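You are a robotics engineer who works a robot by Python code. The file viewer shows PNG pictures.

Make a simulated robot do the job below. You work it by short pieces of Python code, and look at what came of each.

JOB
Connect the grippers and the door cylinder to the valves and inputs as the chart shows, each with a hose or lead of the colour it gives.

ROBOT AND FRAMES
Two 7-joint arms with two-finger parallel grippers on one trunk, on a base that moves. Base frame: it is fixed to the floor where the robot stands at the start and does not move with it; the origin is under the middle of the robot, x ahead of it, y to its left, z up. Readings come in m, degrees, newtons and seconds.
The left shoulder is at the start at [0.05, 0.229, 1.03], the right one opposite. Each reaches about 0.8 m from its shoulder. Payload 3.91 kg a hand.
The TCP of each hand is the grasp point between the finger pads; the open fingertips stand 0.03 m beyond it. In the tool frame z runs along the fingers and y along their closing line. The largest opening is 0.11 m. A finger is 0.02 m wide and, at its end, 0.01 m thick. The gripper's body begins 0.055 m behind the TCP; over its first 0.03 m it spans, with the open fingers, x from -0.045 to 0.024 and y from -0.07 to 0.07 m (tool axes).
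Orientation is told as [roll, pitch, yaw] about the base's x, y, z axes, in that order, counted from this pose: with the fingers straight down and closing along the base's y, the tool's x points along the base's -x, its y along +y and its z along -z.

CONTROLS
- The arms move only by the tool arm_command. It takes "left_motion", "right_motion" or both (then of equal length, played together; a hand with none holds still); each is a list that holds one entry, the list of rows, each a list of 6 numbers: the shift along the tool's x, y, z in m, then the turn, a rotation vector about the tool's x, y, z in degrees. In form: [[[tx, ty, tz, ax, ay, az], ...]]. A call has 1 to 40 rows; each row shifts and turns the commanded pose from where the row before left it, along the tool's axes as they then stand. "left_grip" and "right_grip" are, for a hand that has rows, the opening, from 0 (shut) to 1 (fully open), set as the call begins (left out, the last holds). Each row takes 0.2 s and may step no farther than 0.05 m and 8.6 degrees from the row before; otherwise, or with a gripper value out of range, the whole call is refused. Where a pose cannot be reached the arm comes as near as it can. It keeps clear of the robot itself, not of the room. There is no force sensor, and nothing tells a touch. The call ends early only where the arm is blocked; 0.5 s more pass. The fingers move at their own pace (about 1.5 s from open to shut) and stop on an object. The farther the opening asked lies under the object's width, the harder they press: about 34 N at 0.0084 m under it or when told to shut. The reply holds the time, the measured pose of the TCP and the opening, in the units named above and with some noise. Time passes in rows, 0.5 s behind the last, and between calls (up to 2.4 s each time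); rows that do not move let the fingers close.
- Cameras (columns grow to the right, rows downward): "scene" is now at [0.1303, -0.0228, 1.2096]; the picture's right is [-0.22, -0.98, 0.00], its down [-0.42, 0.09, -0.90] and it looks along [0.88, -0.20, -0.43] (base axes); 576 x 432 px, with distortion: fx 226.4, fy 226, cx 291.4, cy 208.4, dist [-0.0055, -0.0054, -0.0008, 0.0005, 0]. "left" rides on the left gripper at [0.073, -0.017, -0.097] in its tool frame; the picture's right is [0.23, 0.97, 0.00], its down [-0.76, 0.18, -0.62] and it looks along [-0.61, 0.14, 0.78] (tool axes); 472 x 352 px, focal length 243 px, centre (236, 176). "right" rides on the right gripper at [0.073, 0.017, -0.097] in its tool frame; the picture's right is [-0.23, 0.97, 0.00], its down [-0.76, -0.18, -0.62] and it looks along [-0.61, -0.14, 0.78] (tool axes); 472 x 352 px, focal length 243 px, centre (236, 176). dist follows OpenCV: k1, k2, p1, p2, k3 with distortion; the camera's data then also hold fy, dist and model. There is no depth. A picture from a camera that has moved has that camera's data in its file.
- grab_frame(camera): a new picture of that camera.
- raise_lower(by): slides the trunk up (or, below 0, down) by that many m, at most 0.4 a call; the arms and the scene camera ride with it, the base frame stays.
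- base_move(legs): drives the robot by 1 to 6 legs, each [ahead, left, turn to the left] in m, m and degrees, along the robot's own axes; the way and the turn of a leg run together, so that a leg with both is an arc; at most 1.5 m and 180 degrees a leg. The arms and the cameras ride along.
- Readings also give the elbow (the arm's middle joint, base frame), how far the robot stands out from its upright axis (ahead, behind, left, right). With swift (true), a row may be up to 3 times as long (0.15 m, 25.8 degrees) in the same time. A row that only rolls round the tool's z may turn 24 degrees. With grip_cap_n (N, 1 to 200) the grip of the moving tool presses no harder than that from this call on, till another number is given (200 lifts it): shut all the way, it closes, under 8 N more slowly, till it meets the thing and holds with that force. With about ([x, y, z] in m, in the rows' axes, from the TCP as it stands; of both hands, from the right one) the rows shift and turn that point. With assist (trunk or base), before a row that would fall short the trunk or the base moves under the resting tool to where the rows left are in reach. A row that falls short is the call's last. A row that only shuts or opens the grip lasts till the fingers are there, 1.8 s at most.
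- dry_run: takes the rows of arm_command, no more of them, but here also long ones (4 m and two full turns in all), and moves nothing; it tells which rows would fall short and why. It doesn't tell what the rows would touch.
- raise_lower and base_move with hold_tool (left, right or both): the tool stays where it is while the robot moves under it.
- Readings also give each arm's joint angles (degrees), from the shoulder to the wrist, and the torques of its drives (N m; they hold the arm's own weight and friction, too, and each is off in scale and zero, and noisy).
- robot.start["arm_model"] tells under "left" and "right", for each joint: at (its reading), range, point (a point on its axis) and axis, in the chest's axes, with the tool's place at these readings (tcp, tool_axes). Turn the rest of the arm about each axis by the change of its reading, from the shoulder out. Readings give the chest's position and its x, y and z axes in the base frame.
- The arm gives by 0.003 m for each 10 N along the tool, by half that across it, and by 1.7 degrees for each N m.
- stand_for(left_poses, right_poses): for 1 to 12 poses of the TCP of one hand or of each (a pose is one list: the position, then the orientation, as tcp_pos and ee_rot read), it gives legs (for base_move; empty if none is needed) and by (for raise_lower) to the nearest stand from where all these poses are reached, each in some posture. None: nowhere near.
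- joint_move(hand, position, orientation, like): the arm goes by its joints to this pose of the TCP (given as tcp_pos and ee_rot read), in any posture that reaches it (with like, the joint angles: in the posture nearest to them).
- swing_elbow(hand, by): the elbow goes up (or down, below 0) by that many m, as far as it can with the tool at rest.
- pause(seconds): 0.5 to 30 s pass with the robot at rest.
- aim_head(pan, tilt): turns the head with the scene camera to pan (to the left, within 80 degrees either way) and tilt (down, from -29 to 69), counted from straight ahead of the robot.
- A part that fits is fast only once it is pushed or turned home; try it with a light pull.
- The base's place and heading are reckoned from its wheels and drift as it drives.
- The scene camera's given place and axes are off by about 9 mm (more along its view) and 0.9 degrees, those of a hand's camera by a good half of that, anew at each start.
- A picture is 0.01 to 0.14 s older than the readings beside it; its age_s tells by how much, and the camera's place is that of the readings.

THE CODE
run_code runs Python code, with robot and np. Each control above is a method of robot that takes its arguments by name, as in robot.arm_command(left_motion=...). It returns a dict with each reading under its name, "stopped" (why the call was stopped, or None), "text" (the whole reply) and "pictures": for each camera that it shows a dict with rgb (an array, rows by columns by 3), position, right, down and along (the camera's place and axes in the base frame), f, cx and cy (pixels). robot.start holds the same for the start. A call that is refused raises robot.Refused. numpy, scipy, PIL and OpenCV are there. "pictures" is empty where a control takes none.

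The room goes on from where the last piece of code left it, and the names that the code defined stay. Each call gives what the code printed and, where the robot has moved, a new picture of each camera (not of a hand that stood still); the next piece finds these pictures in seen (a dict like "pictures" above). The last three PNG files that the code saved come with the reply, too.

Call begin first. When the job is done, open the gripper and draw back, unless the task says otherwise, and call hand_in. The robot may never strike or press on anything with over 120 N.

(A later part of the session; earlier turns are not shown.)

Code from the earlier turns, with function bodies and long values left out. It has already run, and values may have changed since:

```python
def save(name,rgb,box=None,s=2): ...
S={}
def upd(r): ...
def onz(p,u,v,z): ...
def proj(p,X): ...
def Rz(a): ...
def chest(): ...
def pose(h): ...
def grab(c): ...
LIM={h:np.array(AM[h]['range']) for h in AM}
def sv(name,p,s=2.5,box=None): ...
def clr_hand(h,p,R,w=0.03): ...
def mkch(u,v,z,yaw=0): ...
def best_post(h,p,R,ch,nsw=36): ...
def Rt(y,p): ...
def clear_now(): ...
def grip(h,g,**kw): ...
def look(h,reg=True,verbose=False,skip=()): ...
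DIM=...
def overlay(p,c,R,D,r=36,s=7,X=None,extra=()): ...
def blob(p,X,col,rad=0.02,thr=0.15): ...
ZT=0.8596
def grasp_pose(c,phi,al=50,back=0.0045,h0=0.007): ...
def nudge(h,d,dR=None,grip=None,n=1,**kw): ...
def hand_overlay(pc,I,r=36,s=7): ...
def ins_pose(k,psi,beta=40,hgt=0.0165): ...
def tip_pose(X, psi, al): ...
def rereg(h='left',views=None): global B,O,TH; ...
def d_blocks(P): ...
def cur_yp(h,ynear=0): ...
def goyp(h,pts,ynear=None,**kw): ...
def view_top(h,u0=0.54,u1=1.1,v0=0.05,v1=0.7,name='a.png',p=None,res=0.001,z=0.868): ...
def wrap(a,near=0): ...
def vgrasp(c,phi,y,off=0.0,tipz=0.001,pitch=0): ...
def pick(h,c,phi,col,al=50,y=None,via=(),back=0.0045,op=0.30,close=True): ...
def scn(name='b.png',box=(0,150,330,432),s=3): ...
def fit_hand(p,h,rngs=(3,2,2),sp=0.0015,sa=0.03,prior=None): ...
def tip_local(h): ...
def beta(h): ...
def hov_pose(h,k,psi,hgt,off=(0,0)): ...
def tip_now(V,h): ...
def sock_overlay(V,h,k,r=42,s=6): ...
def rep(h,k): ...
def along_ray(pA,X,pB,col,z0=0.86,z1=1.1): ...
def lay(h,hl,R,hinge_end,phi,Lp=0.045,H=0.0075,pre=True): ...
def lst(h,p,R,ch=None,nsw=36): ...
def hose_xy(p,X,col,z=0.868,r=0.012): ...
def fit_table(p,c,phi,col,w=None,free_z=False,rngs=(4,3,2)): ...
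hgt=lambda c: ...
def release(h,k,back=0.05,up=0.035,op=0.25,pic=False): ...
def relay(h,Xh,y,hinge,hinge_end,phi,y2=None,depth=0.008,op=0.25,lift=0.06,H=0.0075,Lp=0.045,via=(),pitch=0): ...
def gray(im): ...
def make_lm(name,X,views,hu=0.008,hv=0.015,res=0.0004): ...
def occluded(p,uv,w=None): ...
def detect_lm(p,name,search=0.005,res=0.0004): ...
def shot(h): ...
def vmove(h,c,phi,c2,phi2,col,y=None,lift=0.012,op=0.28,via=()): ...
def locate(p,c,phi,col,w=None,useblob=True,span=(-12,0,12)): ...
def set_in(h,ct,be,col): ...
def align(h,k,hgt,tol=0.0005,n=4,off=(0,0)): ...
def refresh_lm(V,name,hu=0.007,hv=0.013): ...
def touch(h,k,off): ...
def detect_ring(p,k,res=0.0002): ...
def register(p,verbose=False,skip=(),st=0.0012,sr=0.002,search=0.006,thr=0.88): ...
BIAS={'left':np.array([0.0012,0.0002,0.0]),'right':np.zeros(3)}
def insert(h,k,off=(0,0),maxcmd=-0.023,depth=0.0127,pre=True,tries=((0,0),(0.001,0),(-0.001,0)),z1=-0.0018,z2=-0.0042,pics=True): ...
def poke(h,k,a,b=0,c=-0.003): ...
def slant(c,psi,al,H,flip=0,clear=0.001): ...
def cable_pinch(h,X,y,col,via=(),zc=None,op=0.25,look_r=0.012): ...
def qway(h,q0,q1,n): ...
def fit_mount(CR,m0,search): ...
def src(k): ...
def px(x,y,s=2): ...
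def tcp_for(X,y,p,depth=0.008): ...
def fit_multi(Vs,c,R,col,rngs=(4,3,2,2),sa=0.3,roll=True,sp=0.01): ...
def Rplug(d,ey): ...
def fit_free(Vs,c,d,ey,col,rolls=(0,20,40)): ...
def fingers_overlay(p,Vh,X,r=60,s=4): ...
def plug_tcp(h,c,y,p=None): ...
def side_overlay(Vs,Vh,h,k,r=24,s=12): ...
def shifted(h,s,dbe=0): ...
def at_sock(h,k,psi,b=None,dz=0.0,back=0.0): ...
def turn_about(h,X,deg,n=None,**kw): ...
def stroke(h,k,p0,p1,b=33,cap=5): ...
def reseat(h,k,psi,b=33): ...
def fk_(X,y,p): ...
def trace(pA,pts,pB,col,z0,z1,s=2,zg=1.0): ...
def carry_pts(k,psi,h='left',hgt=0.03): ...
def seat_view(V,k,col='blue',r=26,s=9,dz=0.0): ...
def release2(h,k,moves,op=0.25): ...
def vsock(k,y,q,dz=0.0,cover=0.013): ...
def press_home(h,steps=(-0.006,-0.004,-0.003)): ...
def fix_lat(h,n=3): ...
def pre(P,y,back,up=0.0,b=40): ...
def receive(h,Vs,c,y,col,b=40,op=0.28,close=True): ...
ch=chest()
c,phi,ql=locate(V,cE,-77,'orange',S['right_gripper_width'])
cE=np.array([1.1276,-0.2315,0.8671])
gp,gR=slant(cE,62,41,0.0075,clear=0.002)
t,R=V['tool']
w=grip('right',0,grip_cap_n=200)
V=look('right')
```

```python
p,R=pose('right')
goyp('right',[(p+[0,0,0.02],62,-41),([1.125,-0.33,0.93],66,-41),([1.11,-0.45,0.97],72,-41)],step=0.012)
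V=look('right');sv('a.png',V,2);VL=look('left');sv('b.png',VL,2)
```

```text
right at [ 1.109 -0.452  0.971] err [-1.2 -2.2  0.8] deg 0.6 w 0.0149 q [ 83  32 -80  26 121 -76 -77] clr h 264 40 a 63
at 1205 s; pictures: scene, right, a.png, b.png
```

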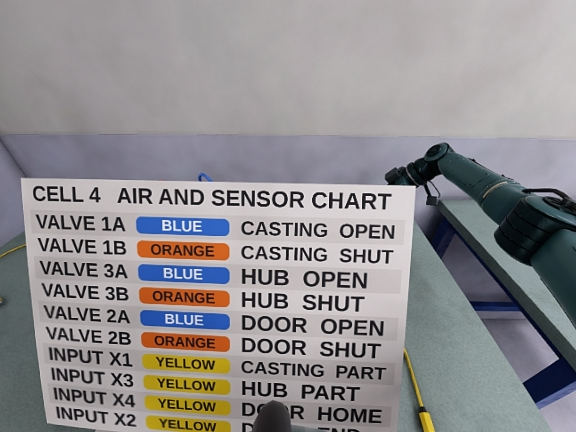

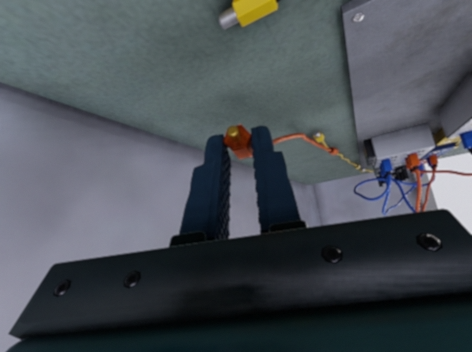

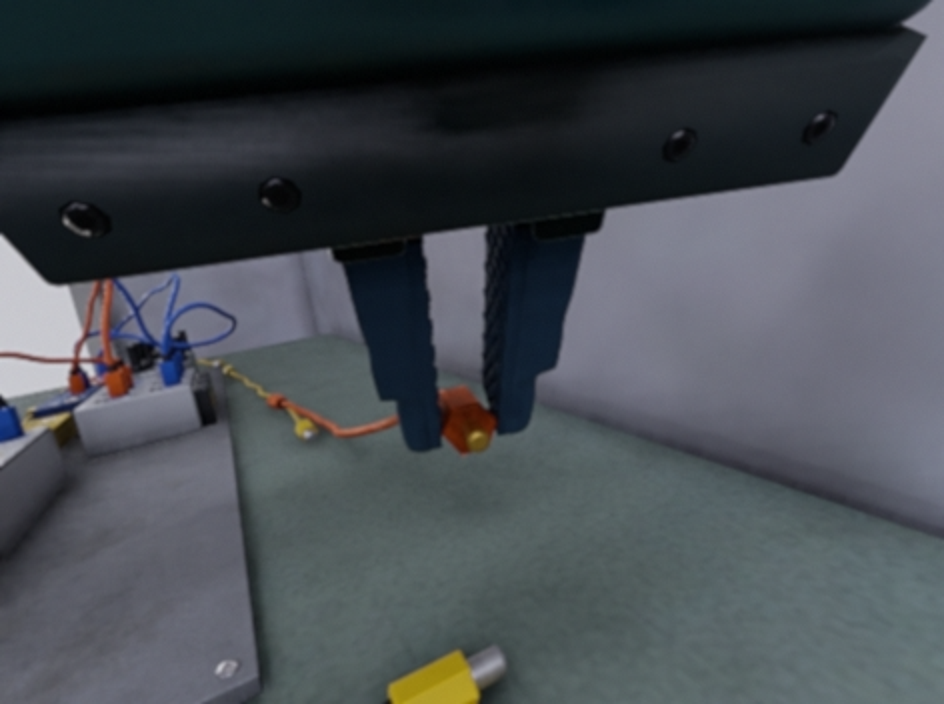

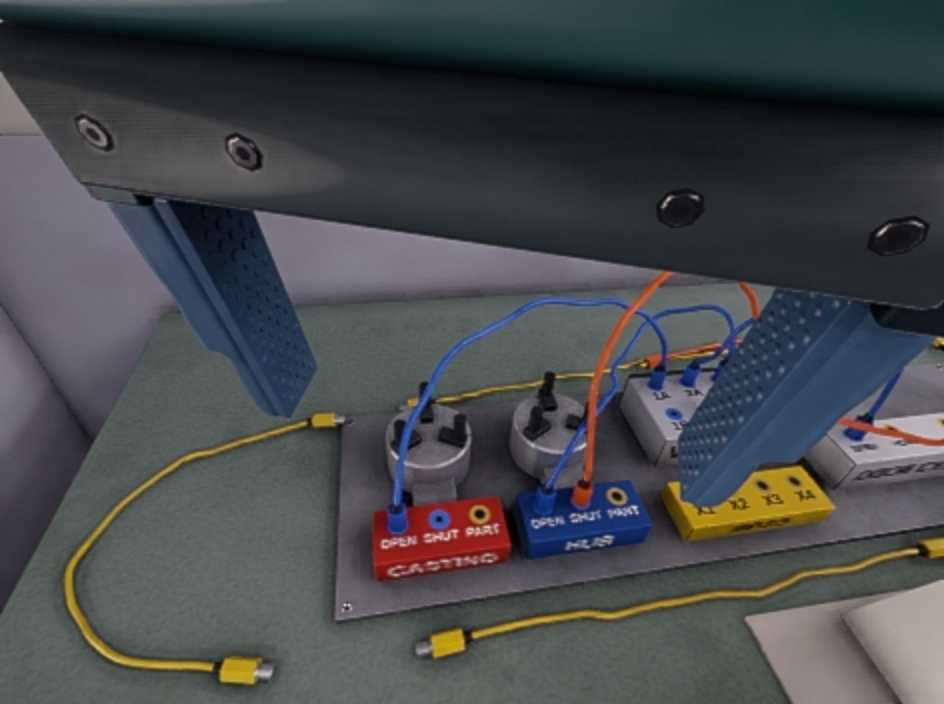

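```python
goyp('right',[([1.09,-0.47,1.12],70,-41),([1.07,-0.44,1.26],66,-38)],step=0.015)
V=look('right');sv('a.png',V,2)
r=upd(robot.raise_lower(by=0.115));print(r['stopped'],chest()[0],pose('right')[0]);clear_now()
p=grab('scene');save('b.png',p['rgb'],None,2)
```

```text
right at [ 1.07  -0.438  1.258] err [-0.1  1.6 -1.9] deg 0.3 w 0.0149 q [114  28 -82  25 115 -96 -54] clr h 293 111 a 128
None [ 0.4038 -0.2199  1.2728] [ 1.0701 -0.438   1.3742]
left: hand-chart 210 hand-blocks 307 arm 231 self 207 el [0.46 0.32 1.32] | right: hand-chart 344 hand-blocks 148 arm 172 self 110 el [ 0.75 -0.53  1.39] |
at 1213 s; pictures: scene, right, left, a.png, b.png
```

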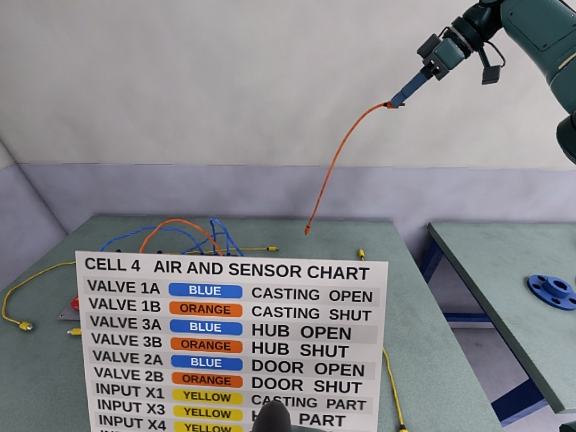

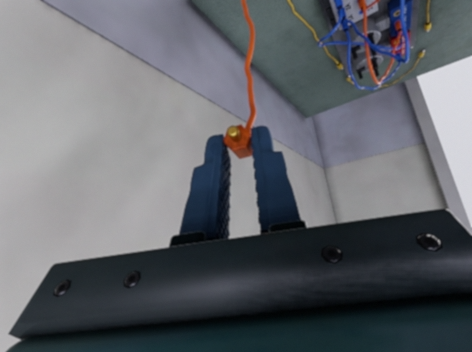

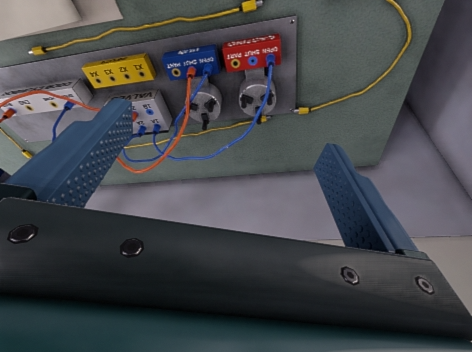

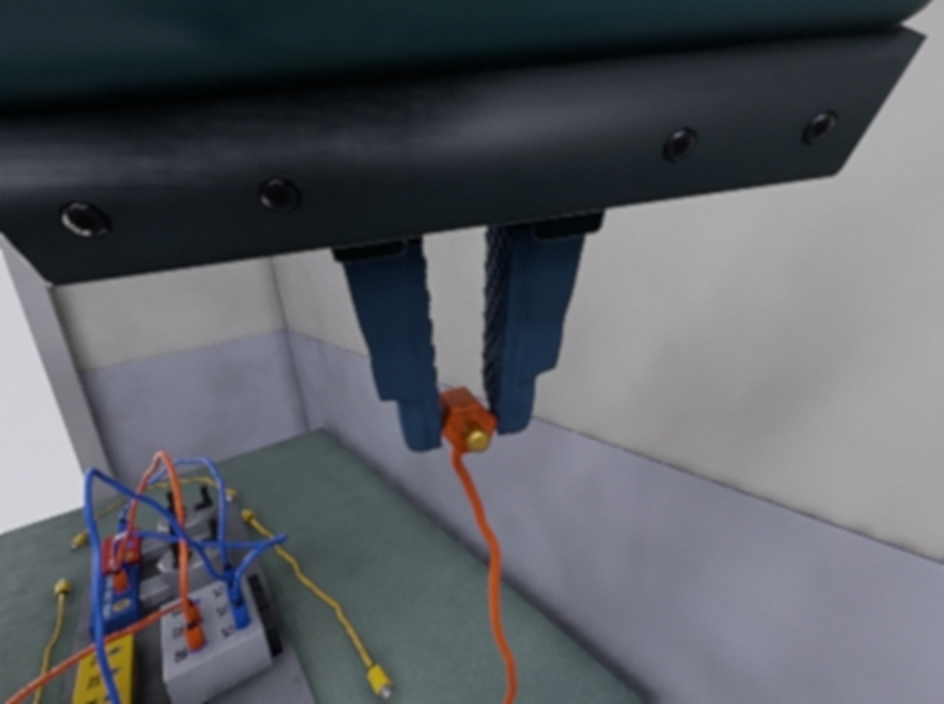

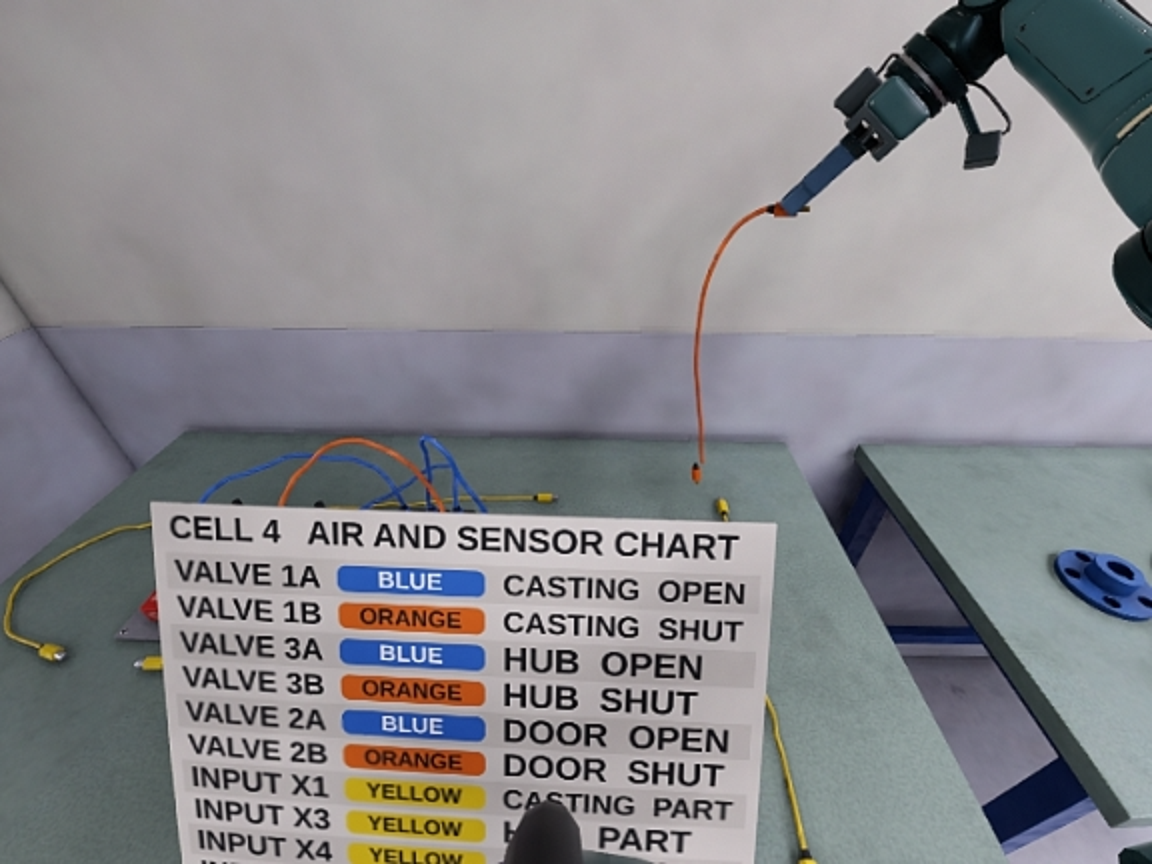

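```python
goyp('right',[([1.0,-0.45,1.47],70,-42),([0.88,-0.45,1.55],85,-45)],step=0.01,ang=3)
ch=mkch(0.401,-0.096,1.28,0)
for z in (1.5,1.55,1.6):
  for u in (0.8,0.85):
    s='z%.2f u%.2f'%(z,u)
    for h,v,y in(('right',-0.10,88),('left',0.02,-88)):
        b=best_post(h,np.array([u,v,z]),Rt(y,-45),ch);s+=' %s '%h+('none' if b is None else 'd%.0f s%.0f m%.0f q%s'%(b[1]*1e3,b[2]*1e3,b[3],np.round(b[4]).astype(int)))
    print(s)
for X,y in (([0.66,0.22,0.864],-90),([0.64,0.24,0.864],-110),([0.62,0.26,0.864],-125)):
    for p in (0,-15):
        t=tcp_for(X,y,p);b=best_post('left',t,Rt(y,p),ch);print('lay',X,y,p,None if b is None else np.round(b[1:4],3),np.round(clr_hand('left',t,Rt(y,p)),3))
for c,phi in (([0.66,0.17,0.8671],-90),([0.62,0.19,0.8671],-110),([0.59,0.22,0.8671],-125),([0.6,0.3,0.8671],-150),([0.795,0.49,0.8671],-100)):
    gp,gR=grasp_pose(np.array(c),phi);b=best_post('left',gp,gR,ch);print('pick',c,phi,None if b is None else (np.round(b[1:4],3),np.round(b[4])),np.round(clr_hand('left',gp,gR),3))
```

```text
right at [ 0.878 -0.45   1.549] err [-1.6 -0.1 -1. ] deg 0.5 w 0.0149 q [ 132   41  -75   45  131 -115  -39] clr h 347 165 a 178
z1.50 u0.80 right d181 s112 m36 q[134  27 -88  77 -33  78 155] left d200 s146 m29 q[138  41 -94  80 -29  86 147]
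z1.50 u0.85 right d183 s99 m33 q[137  22 -99  64 -26  80 144] left d199 s131 m28 q[ 140   34 -105   67  -22   87  136]
z1.55 u0.80 right d188 s100 m29 q[138  22 -86  64 -32  86 154] left d212 s134 m22 q[ 148   34 -106   67  -18   91  141]
z1.55 u0.85 right d196 s82 m27 q[ 143   14 -107   49  -16   88  140] left d208 s114 m20 q[ 147   26 -116   52  -12   95  131]
z1.60 u0.80 right d212 s84 m22 q[ 148   13 -105   46  -14   93  145] left d215 s116 m15 q[ 153   24 -116   50   -8  100  136]
z1.60 u0.85 right d192 s45 m11 q[ 144   -1 -121   19    0  104  135] left d206 s84 m6 q[ 147   13 -125   28   -1  109  129]
lay [0.66, 0.22, 0.864] -90 0 [ 0.086  0.145 16.27 ] [0.082 0.016]
lay [0.66, 0.22, 0.864] -90 -15 [ 0.141  0.152 21.653] [0.106 0.015]
lay [0.64, 0.24, 0.864] -110 0 [ 0.106  0.124 14.811] [0.103 0.016]
lay [0.64, 0.24, 0.864] -110 -15 [ 0.158  0.173 23.165] [0.133 0.015]
lay [0.62, 0.26, 0.864] -125 0 [ 0.128  0.124 13.912] [0.105 0.016]
lay [0.62, 0.26, 0.864] -125 -15 [ 0.168  0.174 23.647] [0.13  0.015]
pick [0.66, 0.17, 0.8671] -90 (array([ 0.108,  0.188, 37.588]), array([-28.,  61.,  -4., 106., 108., -62.,  82.])) [0.113 0.017]
pick [0.62, 0.19, 0.8671] -110 (array([ 0.108,  0.199, 41.099]), array([-19.,  69., -18., 103., 113., -71.,  67.])) [0.118 0.017]
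pick [0.59, 0.22, 0.8671] -125 (array([ 0.108,  0.208, 43.617]), array([  29.,   81.,  -77.,  100.,  -57.,   68., -130.])) [0.136 0.017]
pick [0.6, 0.3, 0.8671] -150 (array([ 0.106,  0.203, 27.713]), array([ 51.,  75., -94.,  87., 114., -87.,  32.])) [0.195 0.017]
pick [0.795, 0.49, 0.8671] -100 None [0.453 0.017]
at 1223 s; pictures: scene, right
```

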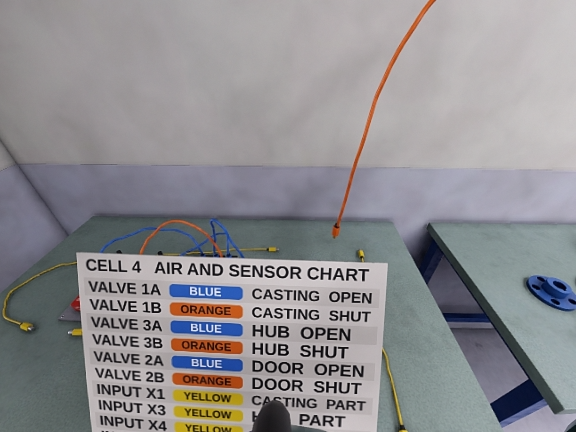

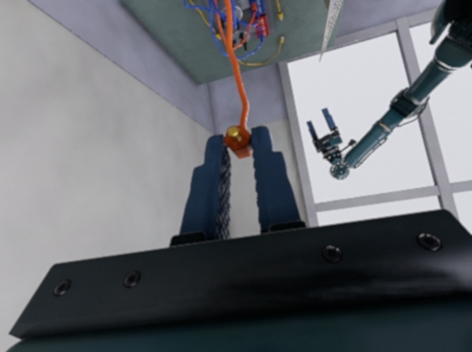

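```python
upd(robot.pause(seconds=8))
r=upd(robot.base_move(legs=[[0,0,-7.0],[0.0,0.124,0]]));print(r['stopped'],chest());clear_now()
upd(robot.pause(seconds=8))
BIAS['left']=np.zeros(3);BIAS['right']=np.zeros(3)
print(pose('left')[0],pose('right')[0],cur_yp('left',-30),cur_yp('right',60))
goyp('left',[([0.80,0.33,1.2],-25,-12)])
VL=rereg('left');VL=look('left',verbose=True)
upd(robot.aim_head(pan=-10,tilt=10))
```

```text
None (array([ 0.4024, -0.101 ,  1.2744]), array([[ 1.    , -0.004 , -0.    ],
       [ 0.004 ,  1.    , -0.0011],
       [ 0.    ,  0.0011,  1.    ]]))
left: hand-chart 284 hand-blocks 231 arm 203 self 206 el [0.52 0.43 1.32] | right: hand-chart 342 hand-blocks 368 arm 186 self 142 el [ 0.63 -0.51  1.44] | 
[0.7975 0.4217 1.3185] [ 0.8474 -0.3841  1.5487] (np.float64(-29.672943237799377), np.float64(-12.099999999999998)) (np.float64(77.82705676220066), np.float64(-45.1))
left at [0.799 0.331 1.197] err [-0.6  1.2 -2.7] deg 0.2 w 0.1101 q [113  86 -94 107  98 -96  -3] clr h 174 248 a 205
reg C_SHUT:0.04 C_PART:0.01 H_PART:0.09 X1:0.05 X2:0.02 X3:0.06 X4:0.07 D_HOME:0.06 LC_OPEN:0.13 LC_SHUT:0.05 LC_PART:0.05 LH_OPEN:0.09 LH_SHUT:0.21 LH_PART:0.18 LX1:0.05 LX2:0.02 LX3:0.07 LX4:0.06 LD_OPEN:0.22 dt mm [-0.6 -1.8  0. ] dr [ 0.13 -0.09  0.12]
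dyaw -0.14 O [ 0.0009  0.0032 -0.0002] chest [ 0.4005 -0.1009  1.2757]
reg C_SHUT:0.01 C_PART:0.01 H_PART:0.07 X1:0.02 X2:0.00 X3:0.08 X4:0.06 D_HOME:0.04 LC_OPEN:0.21 LC_SHUT:0.06 LC_PART:0.08 LH_OPEN:0.11 LH_SHUT:0.23 LH_PART:0.24 LX1:0.08 LX2:0.03 LX3:0.07 LX4:0.05 LD_OPEN:0.29 dt mm [ 0.1 -0.2  0.2] dr [ 0.06 -0.04 -0.02]
at 1251 s; pictures: scene, right, left
```

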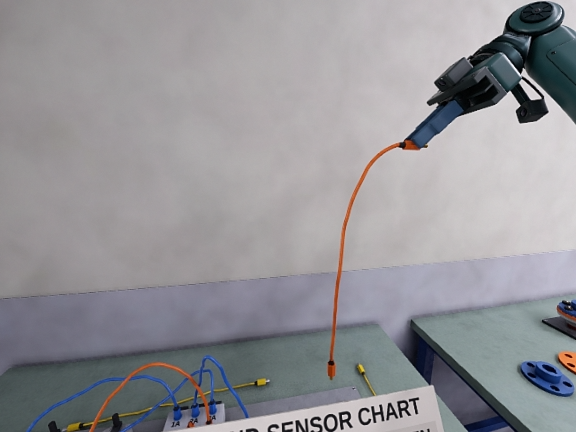

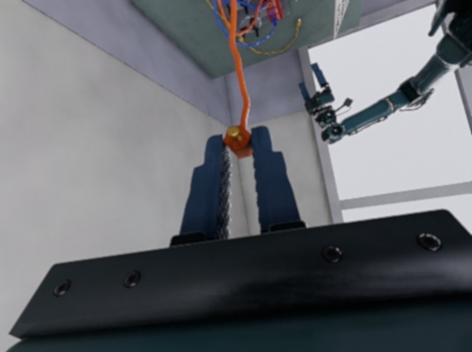

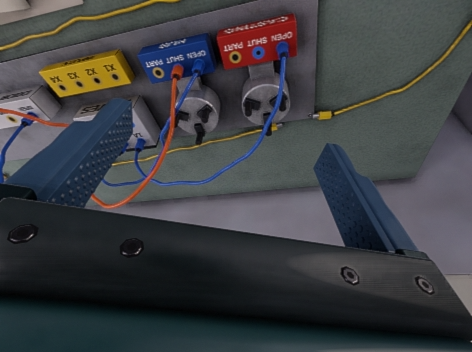

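```python
p=grab('scene')
def onu(p,x,y,u):
    A=onz(p,x,y,p['position'][2]-1.0);d=A-p['position']
    if d[0]<0:d=-d
    return p['position']+d*(u-p['position'][0])/d[0]
print(onu(p,331,380,0.87),onu(p,411,145,0.852),onu(p,385,151,0.858),onu(p,366,170,0.862),p['position'])
goyp('right',[([0.83,-0.25,1.55],86,-45),([0.825,-0.13,1.55],88,-45)],step=0.007,ang=2)
goyp('left',[([0.80,0.28,1.42],-60,-35),([0.82,0.10,1.56],-88,-45)],grip=0.45)
upd(robot.aim_head(pan=5,tilt=0));upd(robot.pause(seconds=4))
VL=look('left',False);sv('a.png',VL,2);VS=grab('scene');save('b.png',VS['rgb'],None,2)
```

```text
[ 0.87   -0.2519  1.0992] [ 0.852  -0.3589  1.5191] [ 0.858  -0.3201  1.5102] [ 0.862  -0.2929  1.4816] [ 0.5342 -0.119   1.4839]
right at [ 0.825 -0.13   1.55 ] err [-0.2  0.1  0.5] deg 0.3 w 0.0149 q [130  20 -72  57 136 -95 -25] clr h 332 372 a 168
left at [0.821 0.096 1.56 ] err [ 1.2 -4.3  0.3] deg 0.2 w 0.0502 q [ 132   35  -74   52  140 -110  -36] clr h 169 277 a 186
at 1270 s; pictures: scene, right, left, a.png, b.png
```

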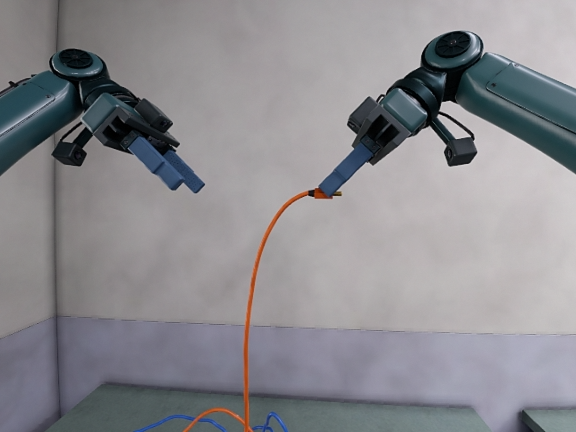

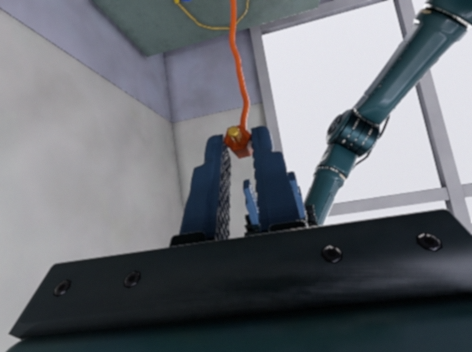

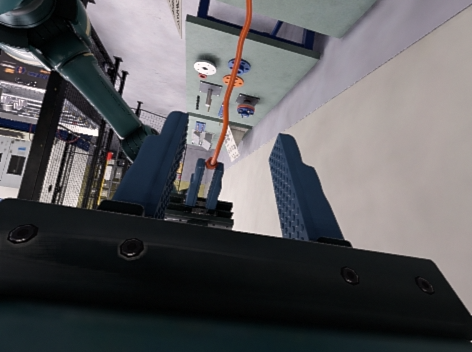

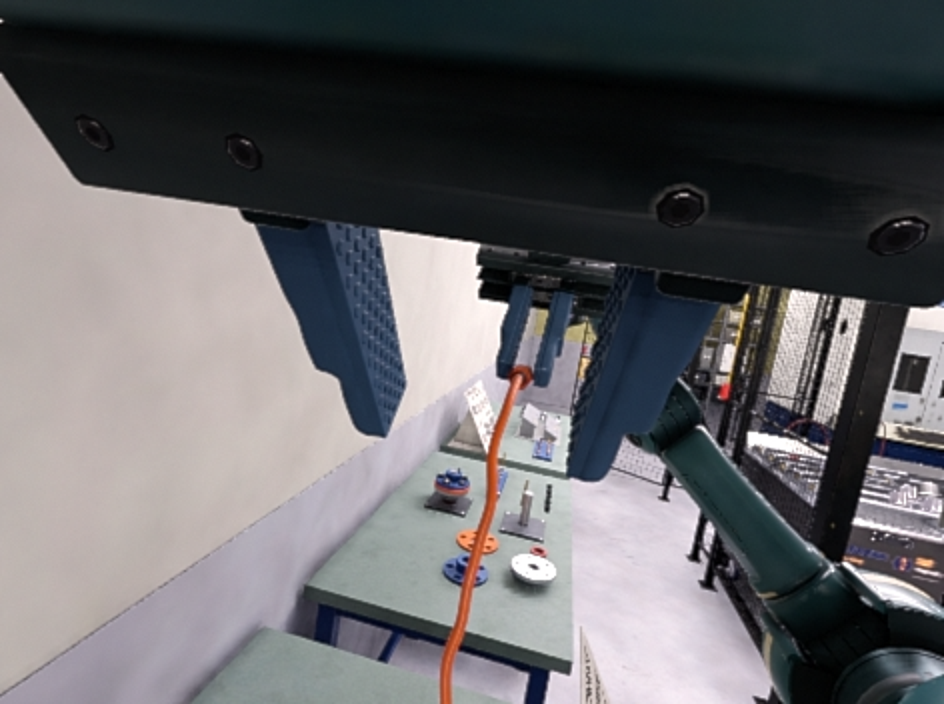

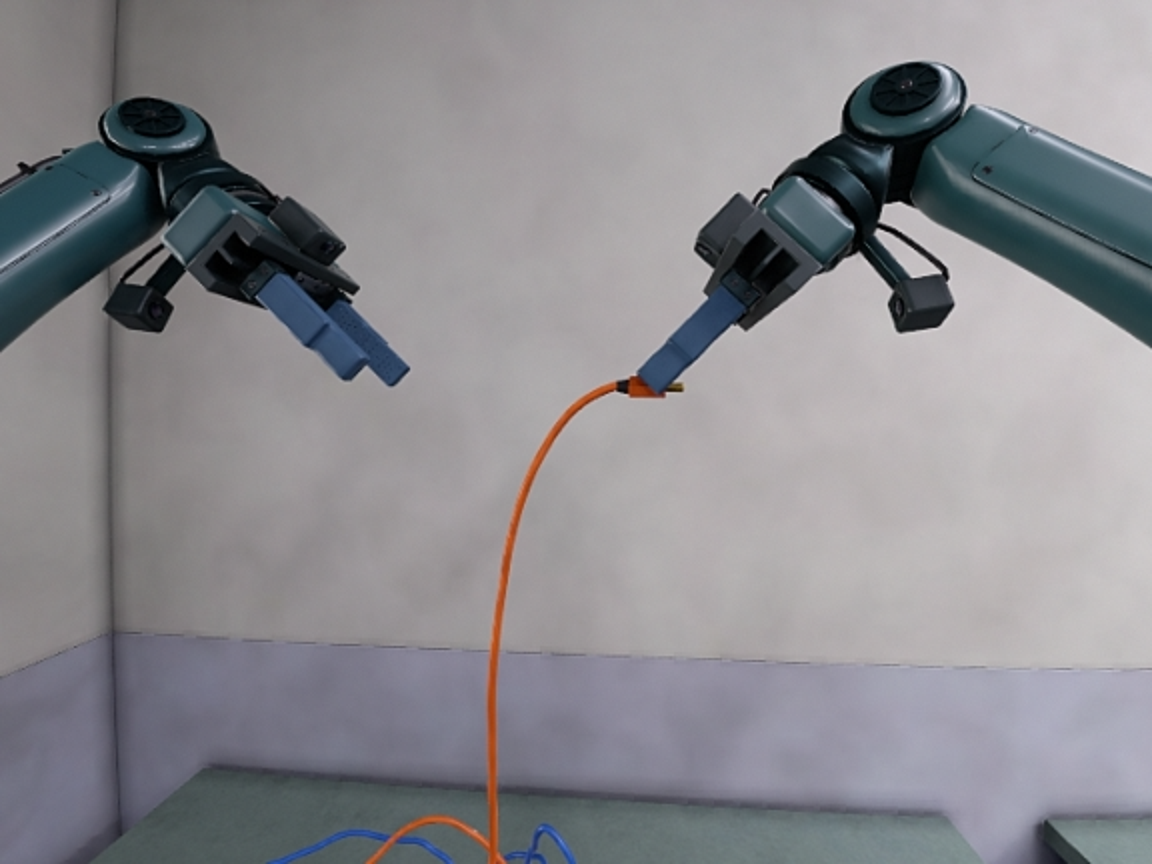

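```python
tR,RR=pose('right');cP=tR+RR@np.array([0.005,0,0.0255]);print('plug fk',cP,'scene',onu(VS,323,193.5,cP[0]))
off=cP-onu(VS,323,193.5,cP[0]);X=onu(VS,278,213,0.829)+off;print('pinch',X)
print('left cam',along_ray(VS,onu(VS,278,213,0.829),VL,'orange',1.49,1.53) if 0 else '', [np.round(onu(VL,*px(x,y),u),3) for (x,y,u) in ((497,440,0.829),)])
print(2*(np.array([472,352])-proj(VL,X[None])[0]),2*(np.array([472,352])-proj(VL,cP[None])[0]))
t=tcp_for(X,-90,-58,0.009)
goyp('left',[(t-0.035*Rt(-90,-58)[:,2],-90,-58)],step=0.02)
VL=look('left',False);sv('a.png',VL,2);VS=scn('b.png',(150,90,450,290),3)
```

```text
plug fk [ 0.8255 -0.115   1.5289] scene [ 0.8255 -0.1068  1.5214]
pinch [ 0.829  -0.0562  1.5037]
left cam  [array([ 0.829, -0.049,  1.499])]
[500.2401 429.1903] [523.6821 373.7606]
left at [ 0.831 -0.009  1.533] err [2.3 0.2 0.1] deg 0.3 w 0.0502 q [123  35 -72  70 144 -86 -31] clr h 295 376 a 174
at 1272 s; pictures: scene, left, a.png, b.png
```

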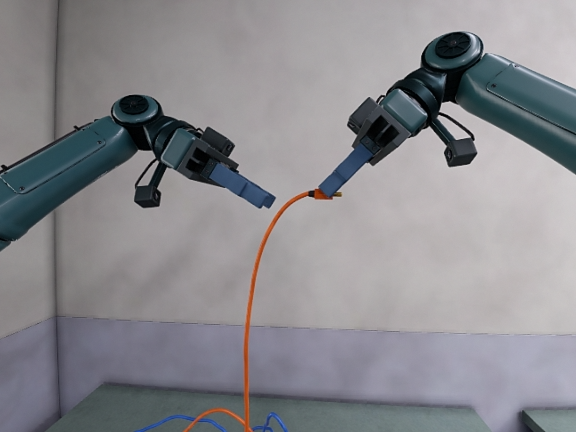

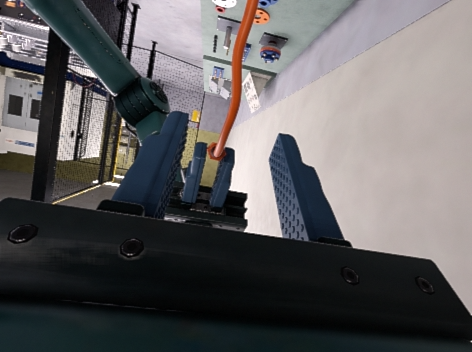

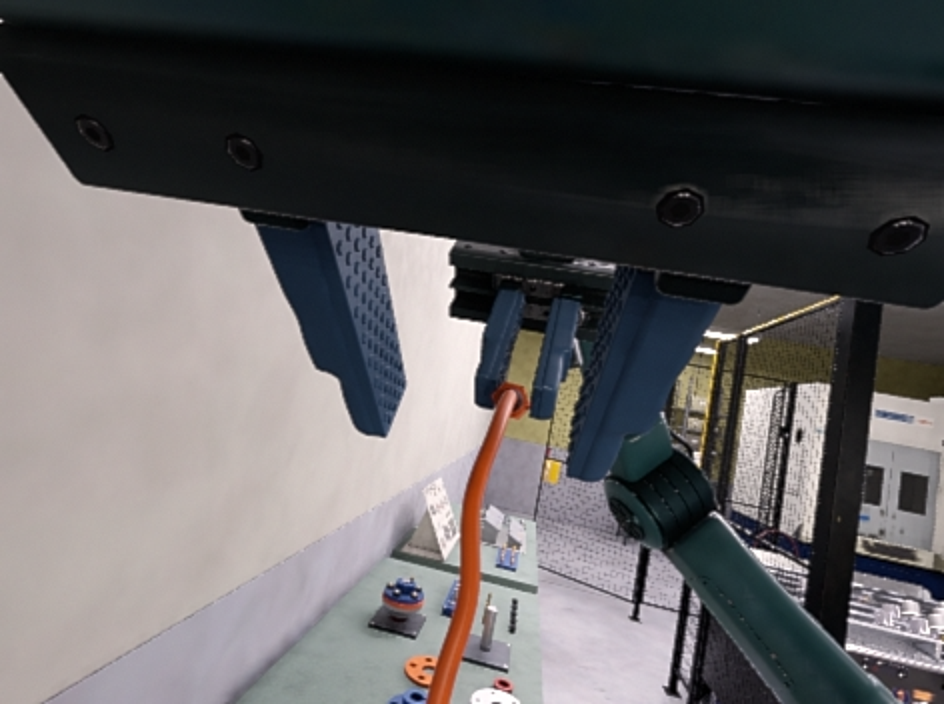

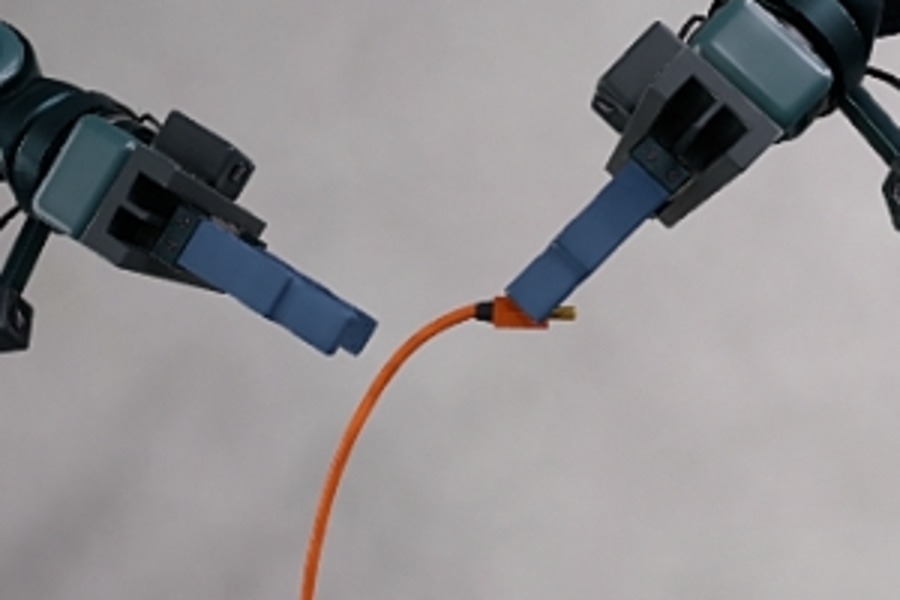

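```python
p,R=pose('left');nudge('left',0.027*R[:,2],n=4)
w=grip('left',0);print(w);scn('a.png',(150,90,450,290),3)
if 0.002<w<0.008:
    grip('right',0.45);p,R=pose('right');goyp('right',[(p-0.04*R[:,2],88,-45),(p+[0,-0.12,0.03],85,-45)],step=0.015)
    scn('b.png',(150,90,450,290),3)
```

```text
0.0053
right at [ 0.827 -0.251  1.58 ] err [ 2.3 -1.  -0.1] deg 0.4 w 0.0495 q [ 133   28  -73   48  137 -108  -31] clr h 344 383 a 170
at 1281 s; pictures: scene, right, left, a.png, b.png
```

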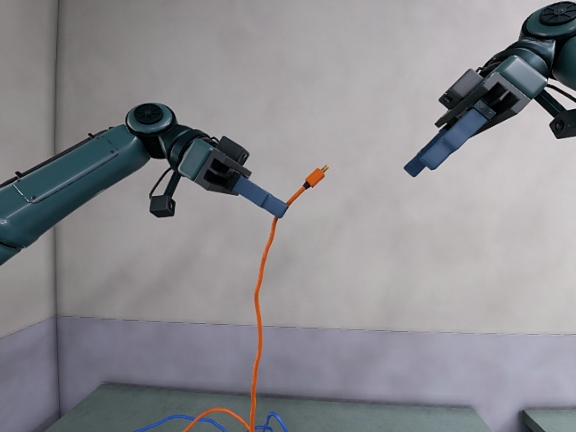

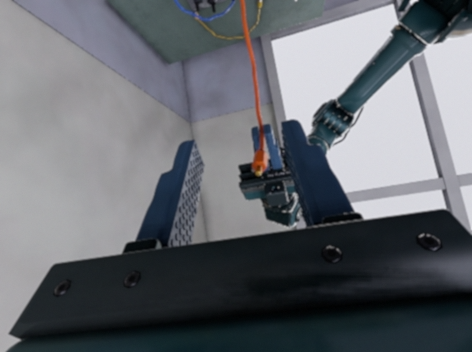

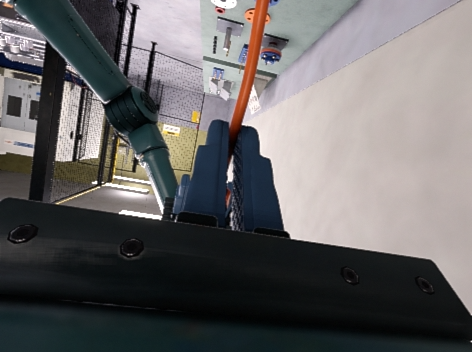

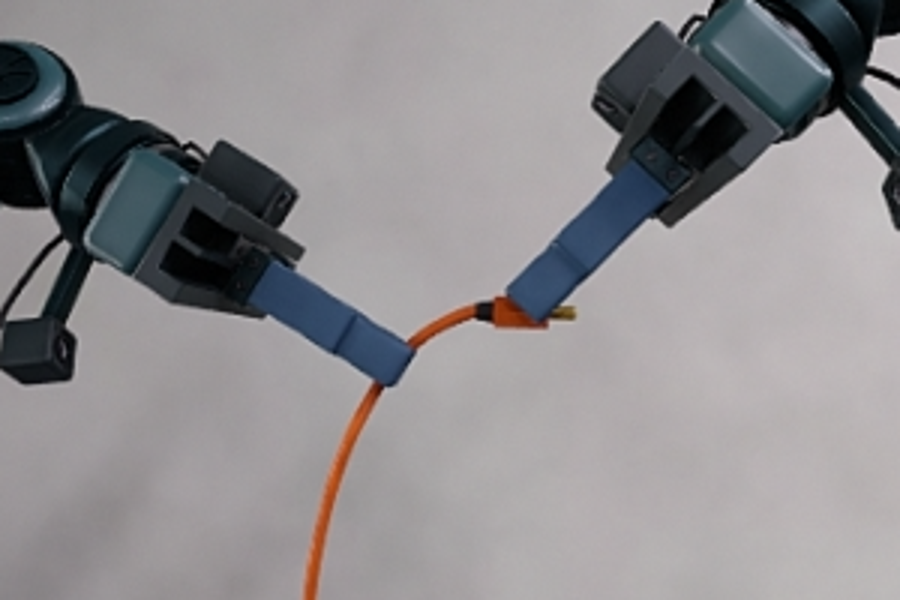

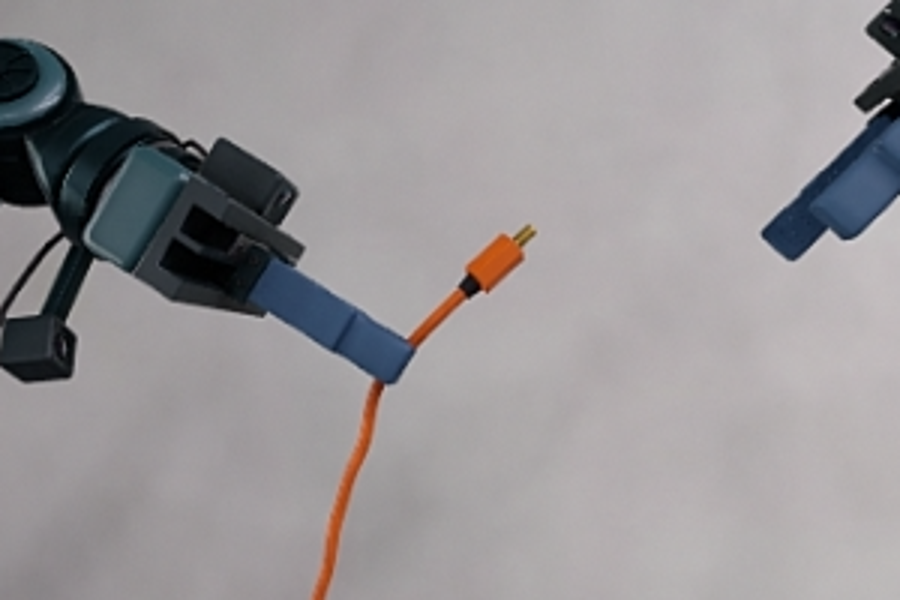

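```python
goyp('right',[([0.84,-0.45,1.35],70,-35)])
goyp('left',[([0.82,0.12,1.54],-92,-45),([0.80,0.28,1.50],-96,-25),([0.70,0.48,1.42],-100,-14)],step=0.008,ang=2)
upd(robot.aim_head(pan=55,tilt=35));upd(robot.pause(seconds=5))
p=grab('scene');save('a.png',p['rgb'],None,2);clear_now()
```

```text
right at [ 0.839 -0.449  1.351] err [-1.4  1.3  1.2] deg 0.4 w 0.0495 q [ 114   70  -77   86  123 -100  -40] clr h 182 375 a 179
Traceback (most recent call last):
  File "code238", line 2, in <module>
    goyp('left',[([0.82,0.12,1.54],-92,-45),([0.80,0.28,1.50],-96,-25),([0.70,0.48,1.42],-100,-14)],step=0.008,ang=2)
    ~~~~^^^^^^^^^^^^^^^^^^^^^^^^^^^^^^^^^^^^^^^^^^^^^^^^^^^^^^^^^^^^^^^^^^^^^^^^^^^^^^^^^^^^^^^^^^^^^^^^^^^^^^^^^^^^^
  File "code34", line 16, in goyp
    try: return go(h,way,**kw)
                ~~^^^^^^^^^^^^
  File "code24", line 12, in go
    if 'every row is in reach' not in d['text']: raise Stop(d['text'])
                                                 ^^^^^^^^^^^^^^^^^^^^^
Stop: left hand would fall short: row 29, 31, 33, 35, 38 (row 29: joint 5, 6 at its end (1 is at the shoulder); short by 0.007 m and 1.0 degrees; no clear posture reaches the last pose from here; it does with the base 0.071 m ahead and 0.071 to the left; it does with the tool turned by [8.0, -12.0, 5.0] degrees about the base axes; with assist the robot looks for a place from which the rows are in reach)
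at 1284 s; pictures: scene, right
```

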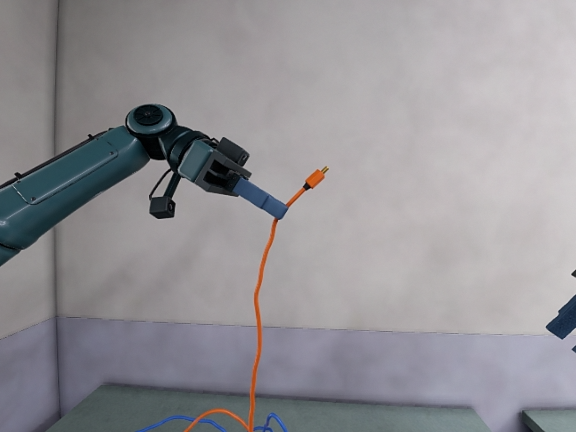

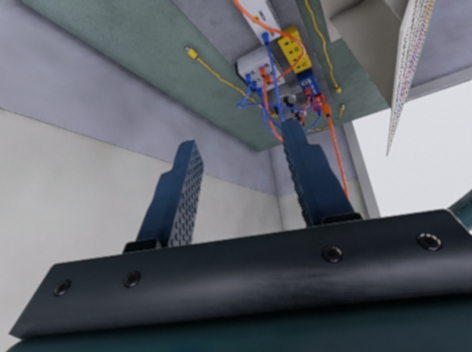

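```python
P1=[([0.82,0.12,1.53],-80,-55),([0.80,0.30,1.50],-60,-52),([0.73,0.52,1.40],-42,-48)]
goyp('left',P1,test=True)
P2=[([0.72,0.56,1.33],-42,-46),([0.71,0.55,1.27],-48,-42),([0.69,0.48,1.15],-70,-32),([0.66,0.36,1.0],-95,-20),([0.64,0.25,0.90],-108,-12)]
goyp('left',P1+P2,test=True)
```

```text
check: rows 19 hand-chart 285 hand-blocks 71 arm 74 self 137 ikerr 0.1 qend [ 164.   81. -116.   48.  115. -115.  -57.]
every row is in reach
check: rows 42 hand-chart 131 hand-blocks 30 arm 37 self 137 ikerr 0.2 qend [ 103.   90. -146.  124.   76.  -51.  -74.]
every row is in reach
at 1284 s; pictures: scene
```

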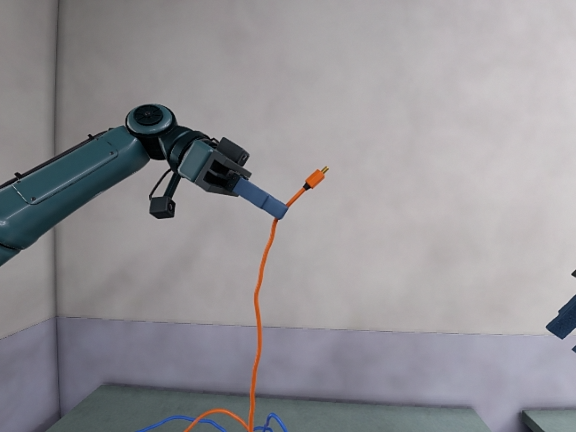

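```python
goyp('left',P1+[([0.715,0.555,1.35],-42,-46)],step=0.008,ang=2)
upd(robot.aim_head(pan=55,tilt=35));upd(robot.pause(seconds=5))
p=grab('scene');save('a.png',p['rgb'],None,2);clear_now()
```

```text
Traceback (most recent call last):
  File "code240", line 1, in <module>
    goyp('left',P1+[([0.715,0.555,1.35],-42,-46)],step=0.008,ang=2)
    ~~~~^^^^^^^^^^^^^^^^^^^^^^^^^^^^^^^^^^^^^^^^^^^^^^^^^^^^^^^^^^^
  File "code34", line 16, in goyp
    try: return go(h,way,**kw)
                ~~^^^^^^^^^^^^
  File "code24", line 12, in go
    if 'every row is in reach' not in d['text']: raise Stop(d['text'])
                                                 ^^^^^^^^^^^^^^^^^^^^^
Stop: left hand would fall short: row 3 (row 3: joint 1, 6 at its end (1 is at the shoulder); short by 0.009 m and 0.0 degrees; another posture of the arm reaches the last pose; with assist the robot looks for a place from which the rows are in reach)
at 1303 s; pictures: scene, left
```

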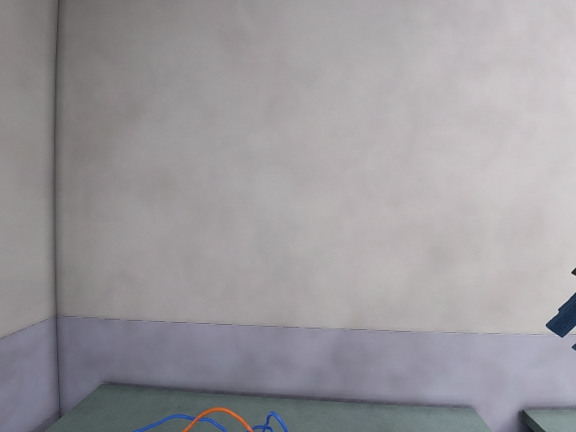

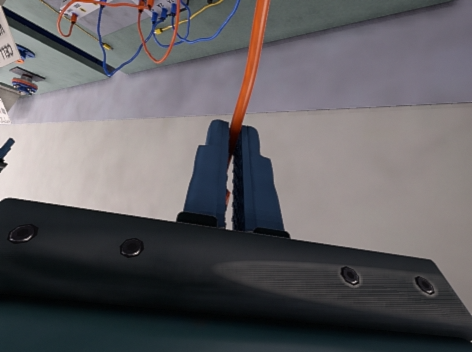

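```python
print(pose('left')[0],cur_yp('left',-42),np.round(S['left_joint angles']),LIM['left'].T)
upd(robot.aim_head(pan=55,tilt=35));upd(robot.pause(seconds=3))
p=grab('scene');save('a.png',p['rgb'],None,2);clear_now()
```

```text
[0.7194 0.5416 1.3684] (np.float64(-41.616061450216655), np.float64(-47.3)) [ 169.   83. -123.   46.  114. -115.  -62.] [[ -66.  -23. -147.    2. -164. -115. -172.]
 [ 170.  147.  147.  144.  164.  115.  172.]]
left: hand-chart 457 hand-blocks 50 arm 53 self 212 el [0.47 0.44 1.33] | right: hand-chart 181 hand-blocks 376 arm 187 self 196 el [ 0.56 -0.61  1.33] |
at 1312 s; pictures: scene, a.png
```

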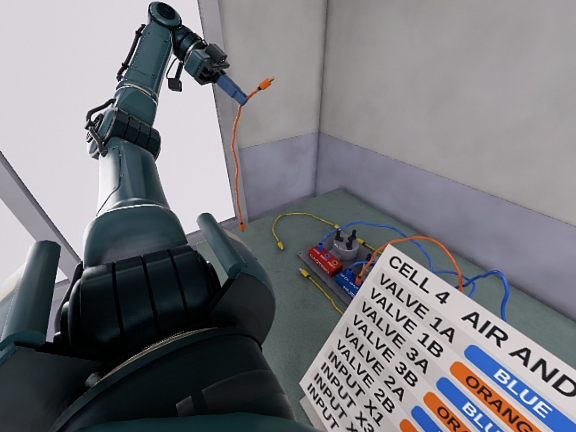

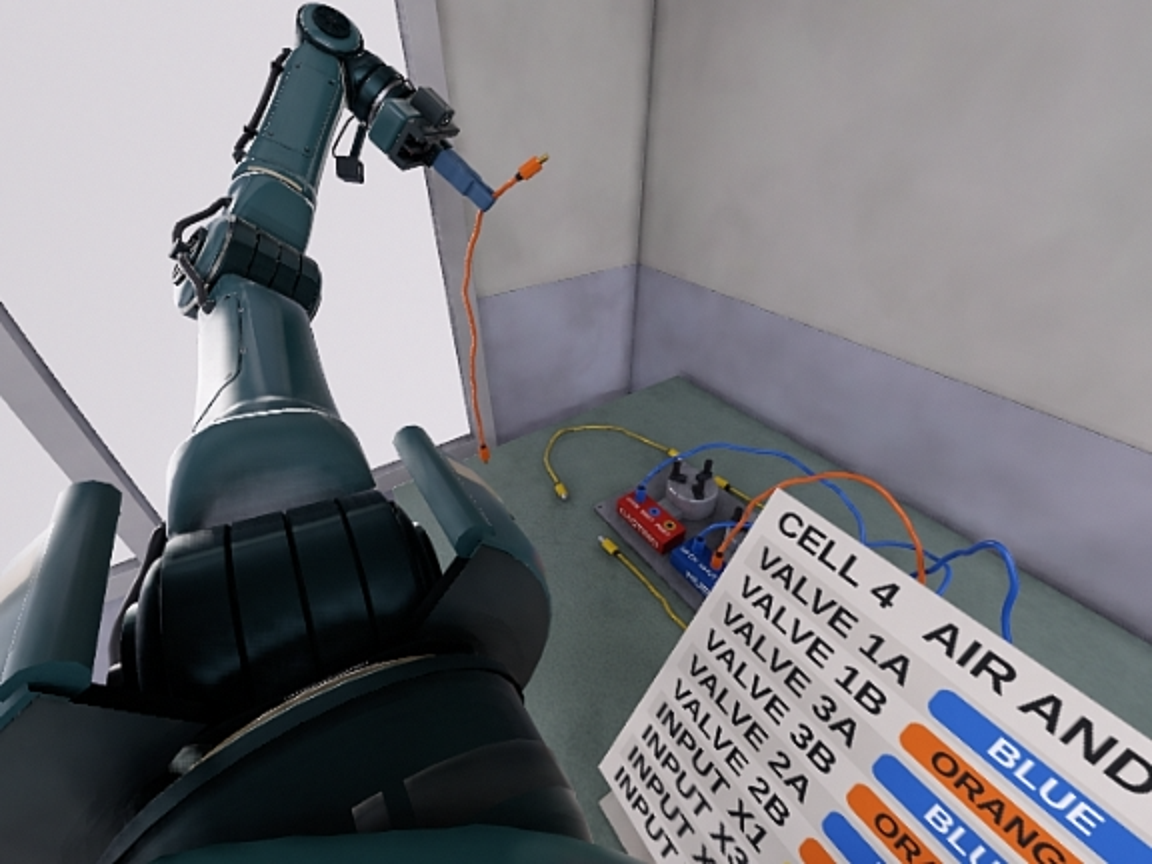

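```python
P2=[([0.725,0.54,1.33],-44,-49),([0.72,0.53,1.27],-48,-45),([0.70,0.45,1.16],-68,-35),([0.67,0.35,1.03],-92,-22),([0.65,0.27,0.94],-106,-13)]
goyp('left',P2,step=0.012,ang=3)
p=grab('scene');save('a.png',p['rgb'],None,2);V=look('left');sv('b.png',V,2);clear_now()
```

```text
left at [0.65  0.27  0.937] err [-0.5 -0.  -3.1] deg 0.1 w 0.0053 q [  95   97 -129  124   83  -60  -80] clr h 148 45 a 48
left: hand-chart 148 hand-blocks 67 arm 177 self 212 el [0.43 0.44 1.26] | right: hand-chart 181 hand-blocks 376 arm 190 self 198 el [ 0.56 -0.62  1.34] |
at 1324 s; pictures: scene, left, a.png, b.png
```

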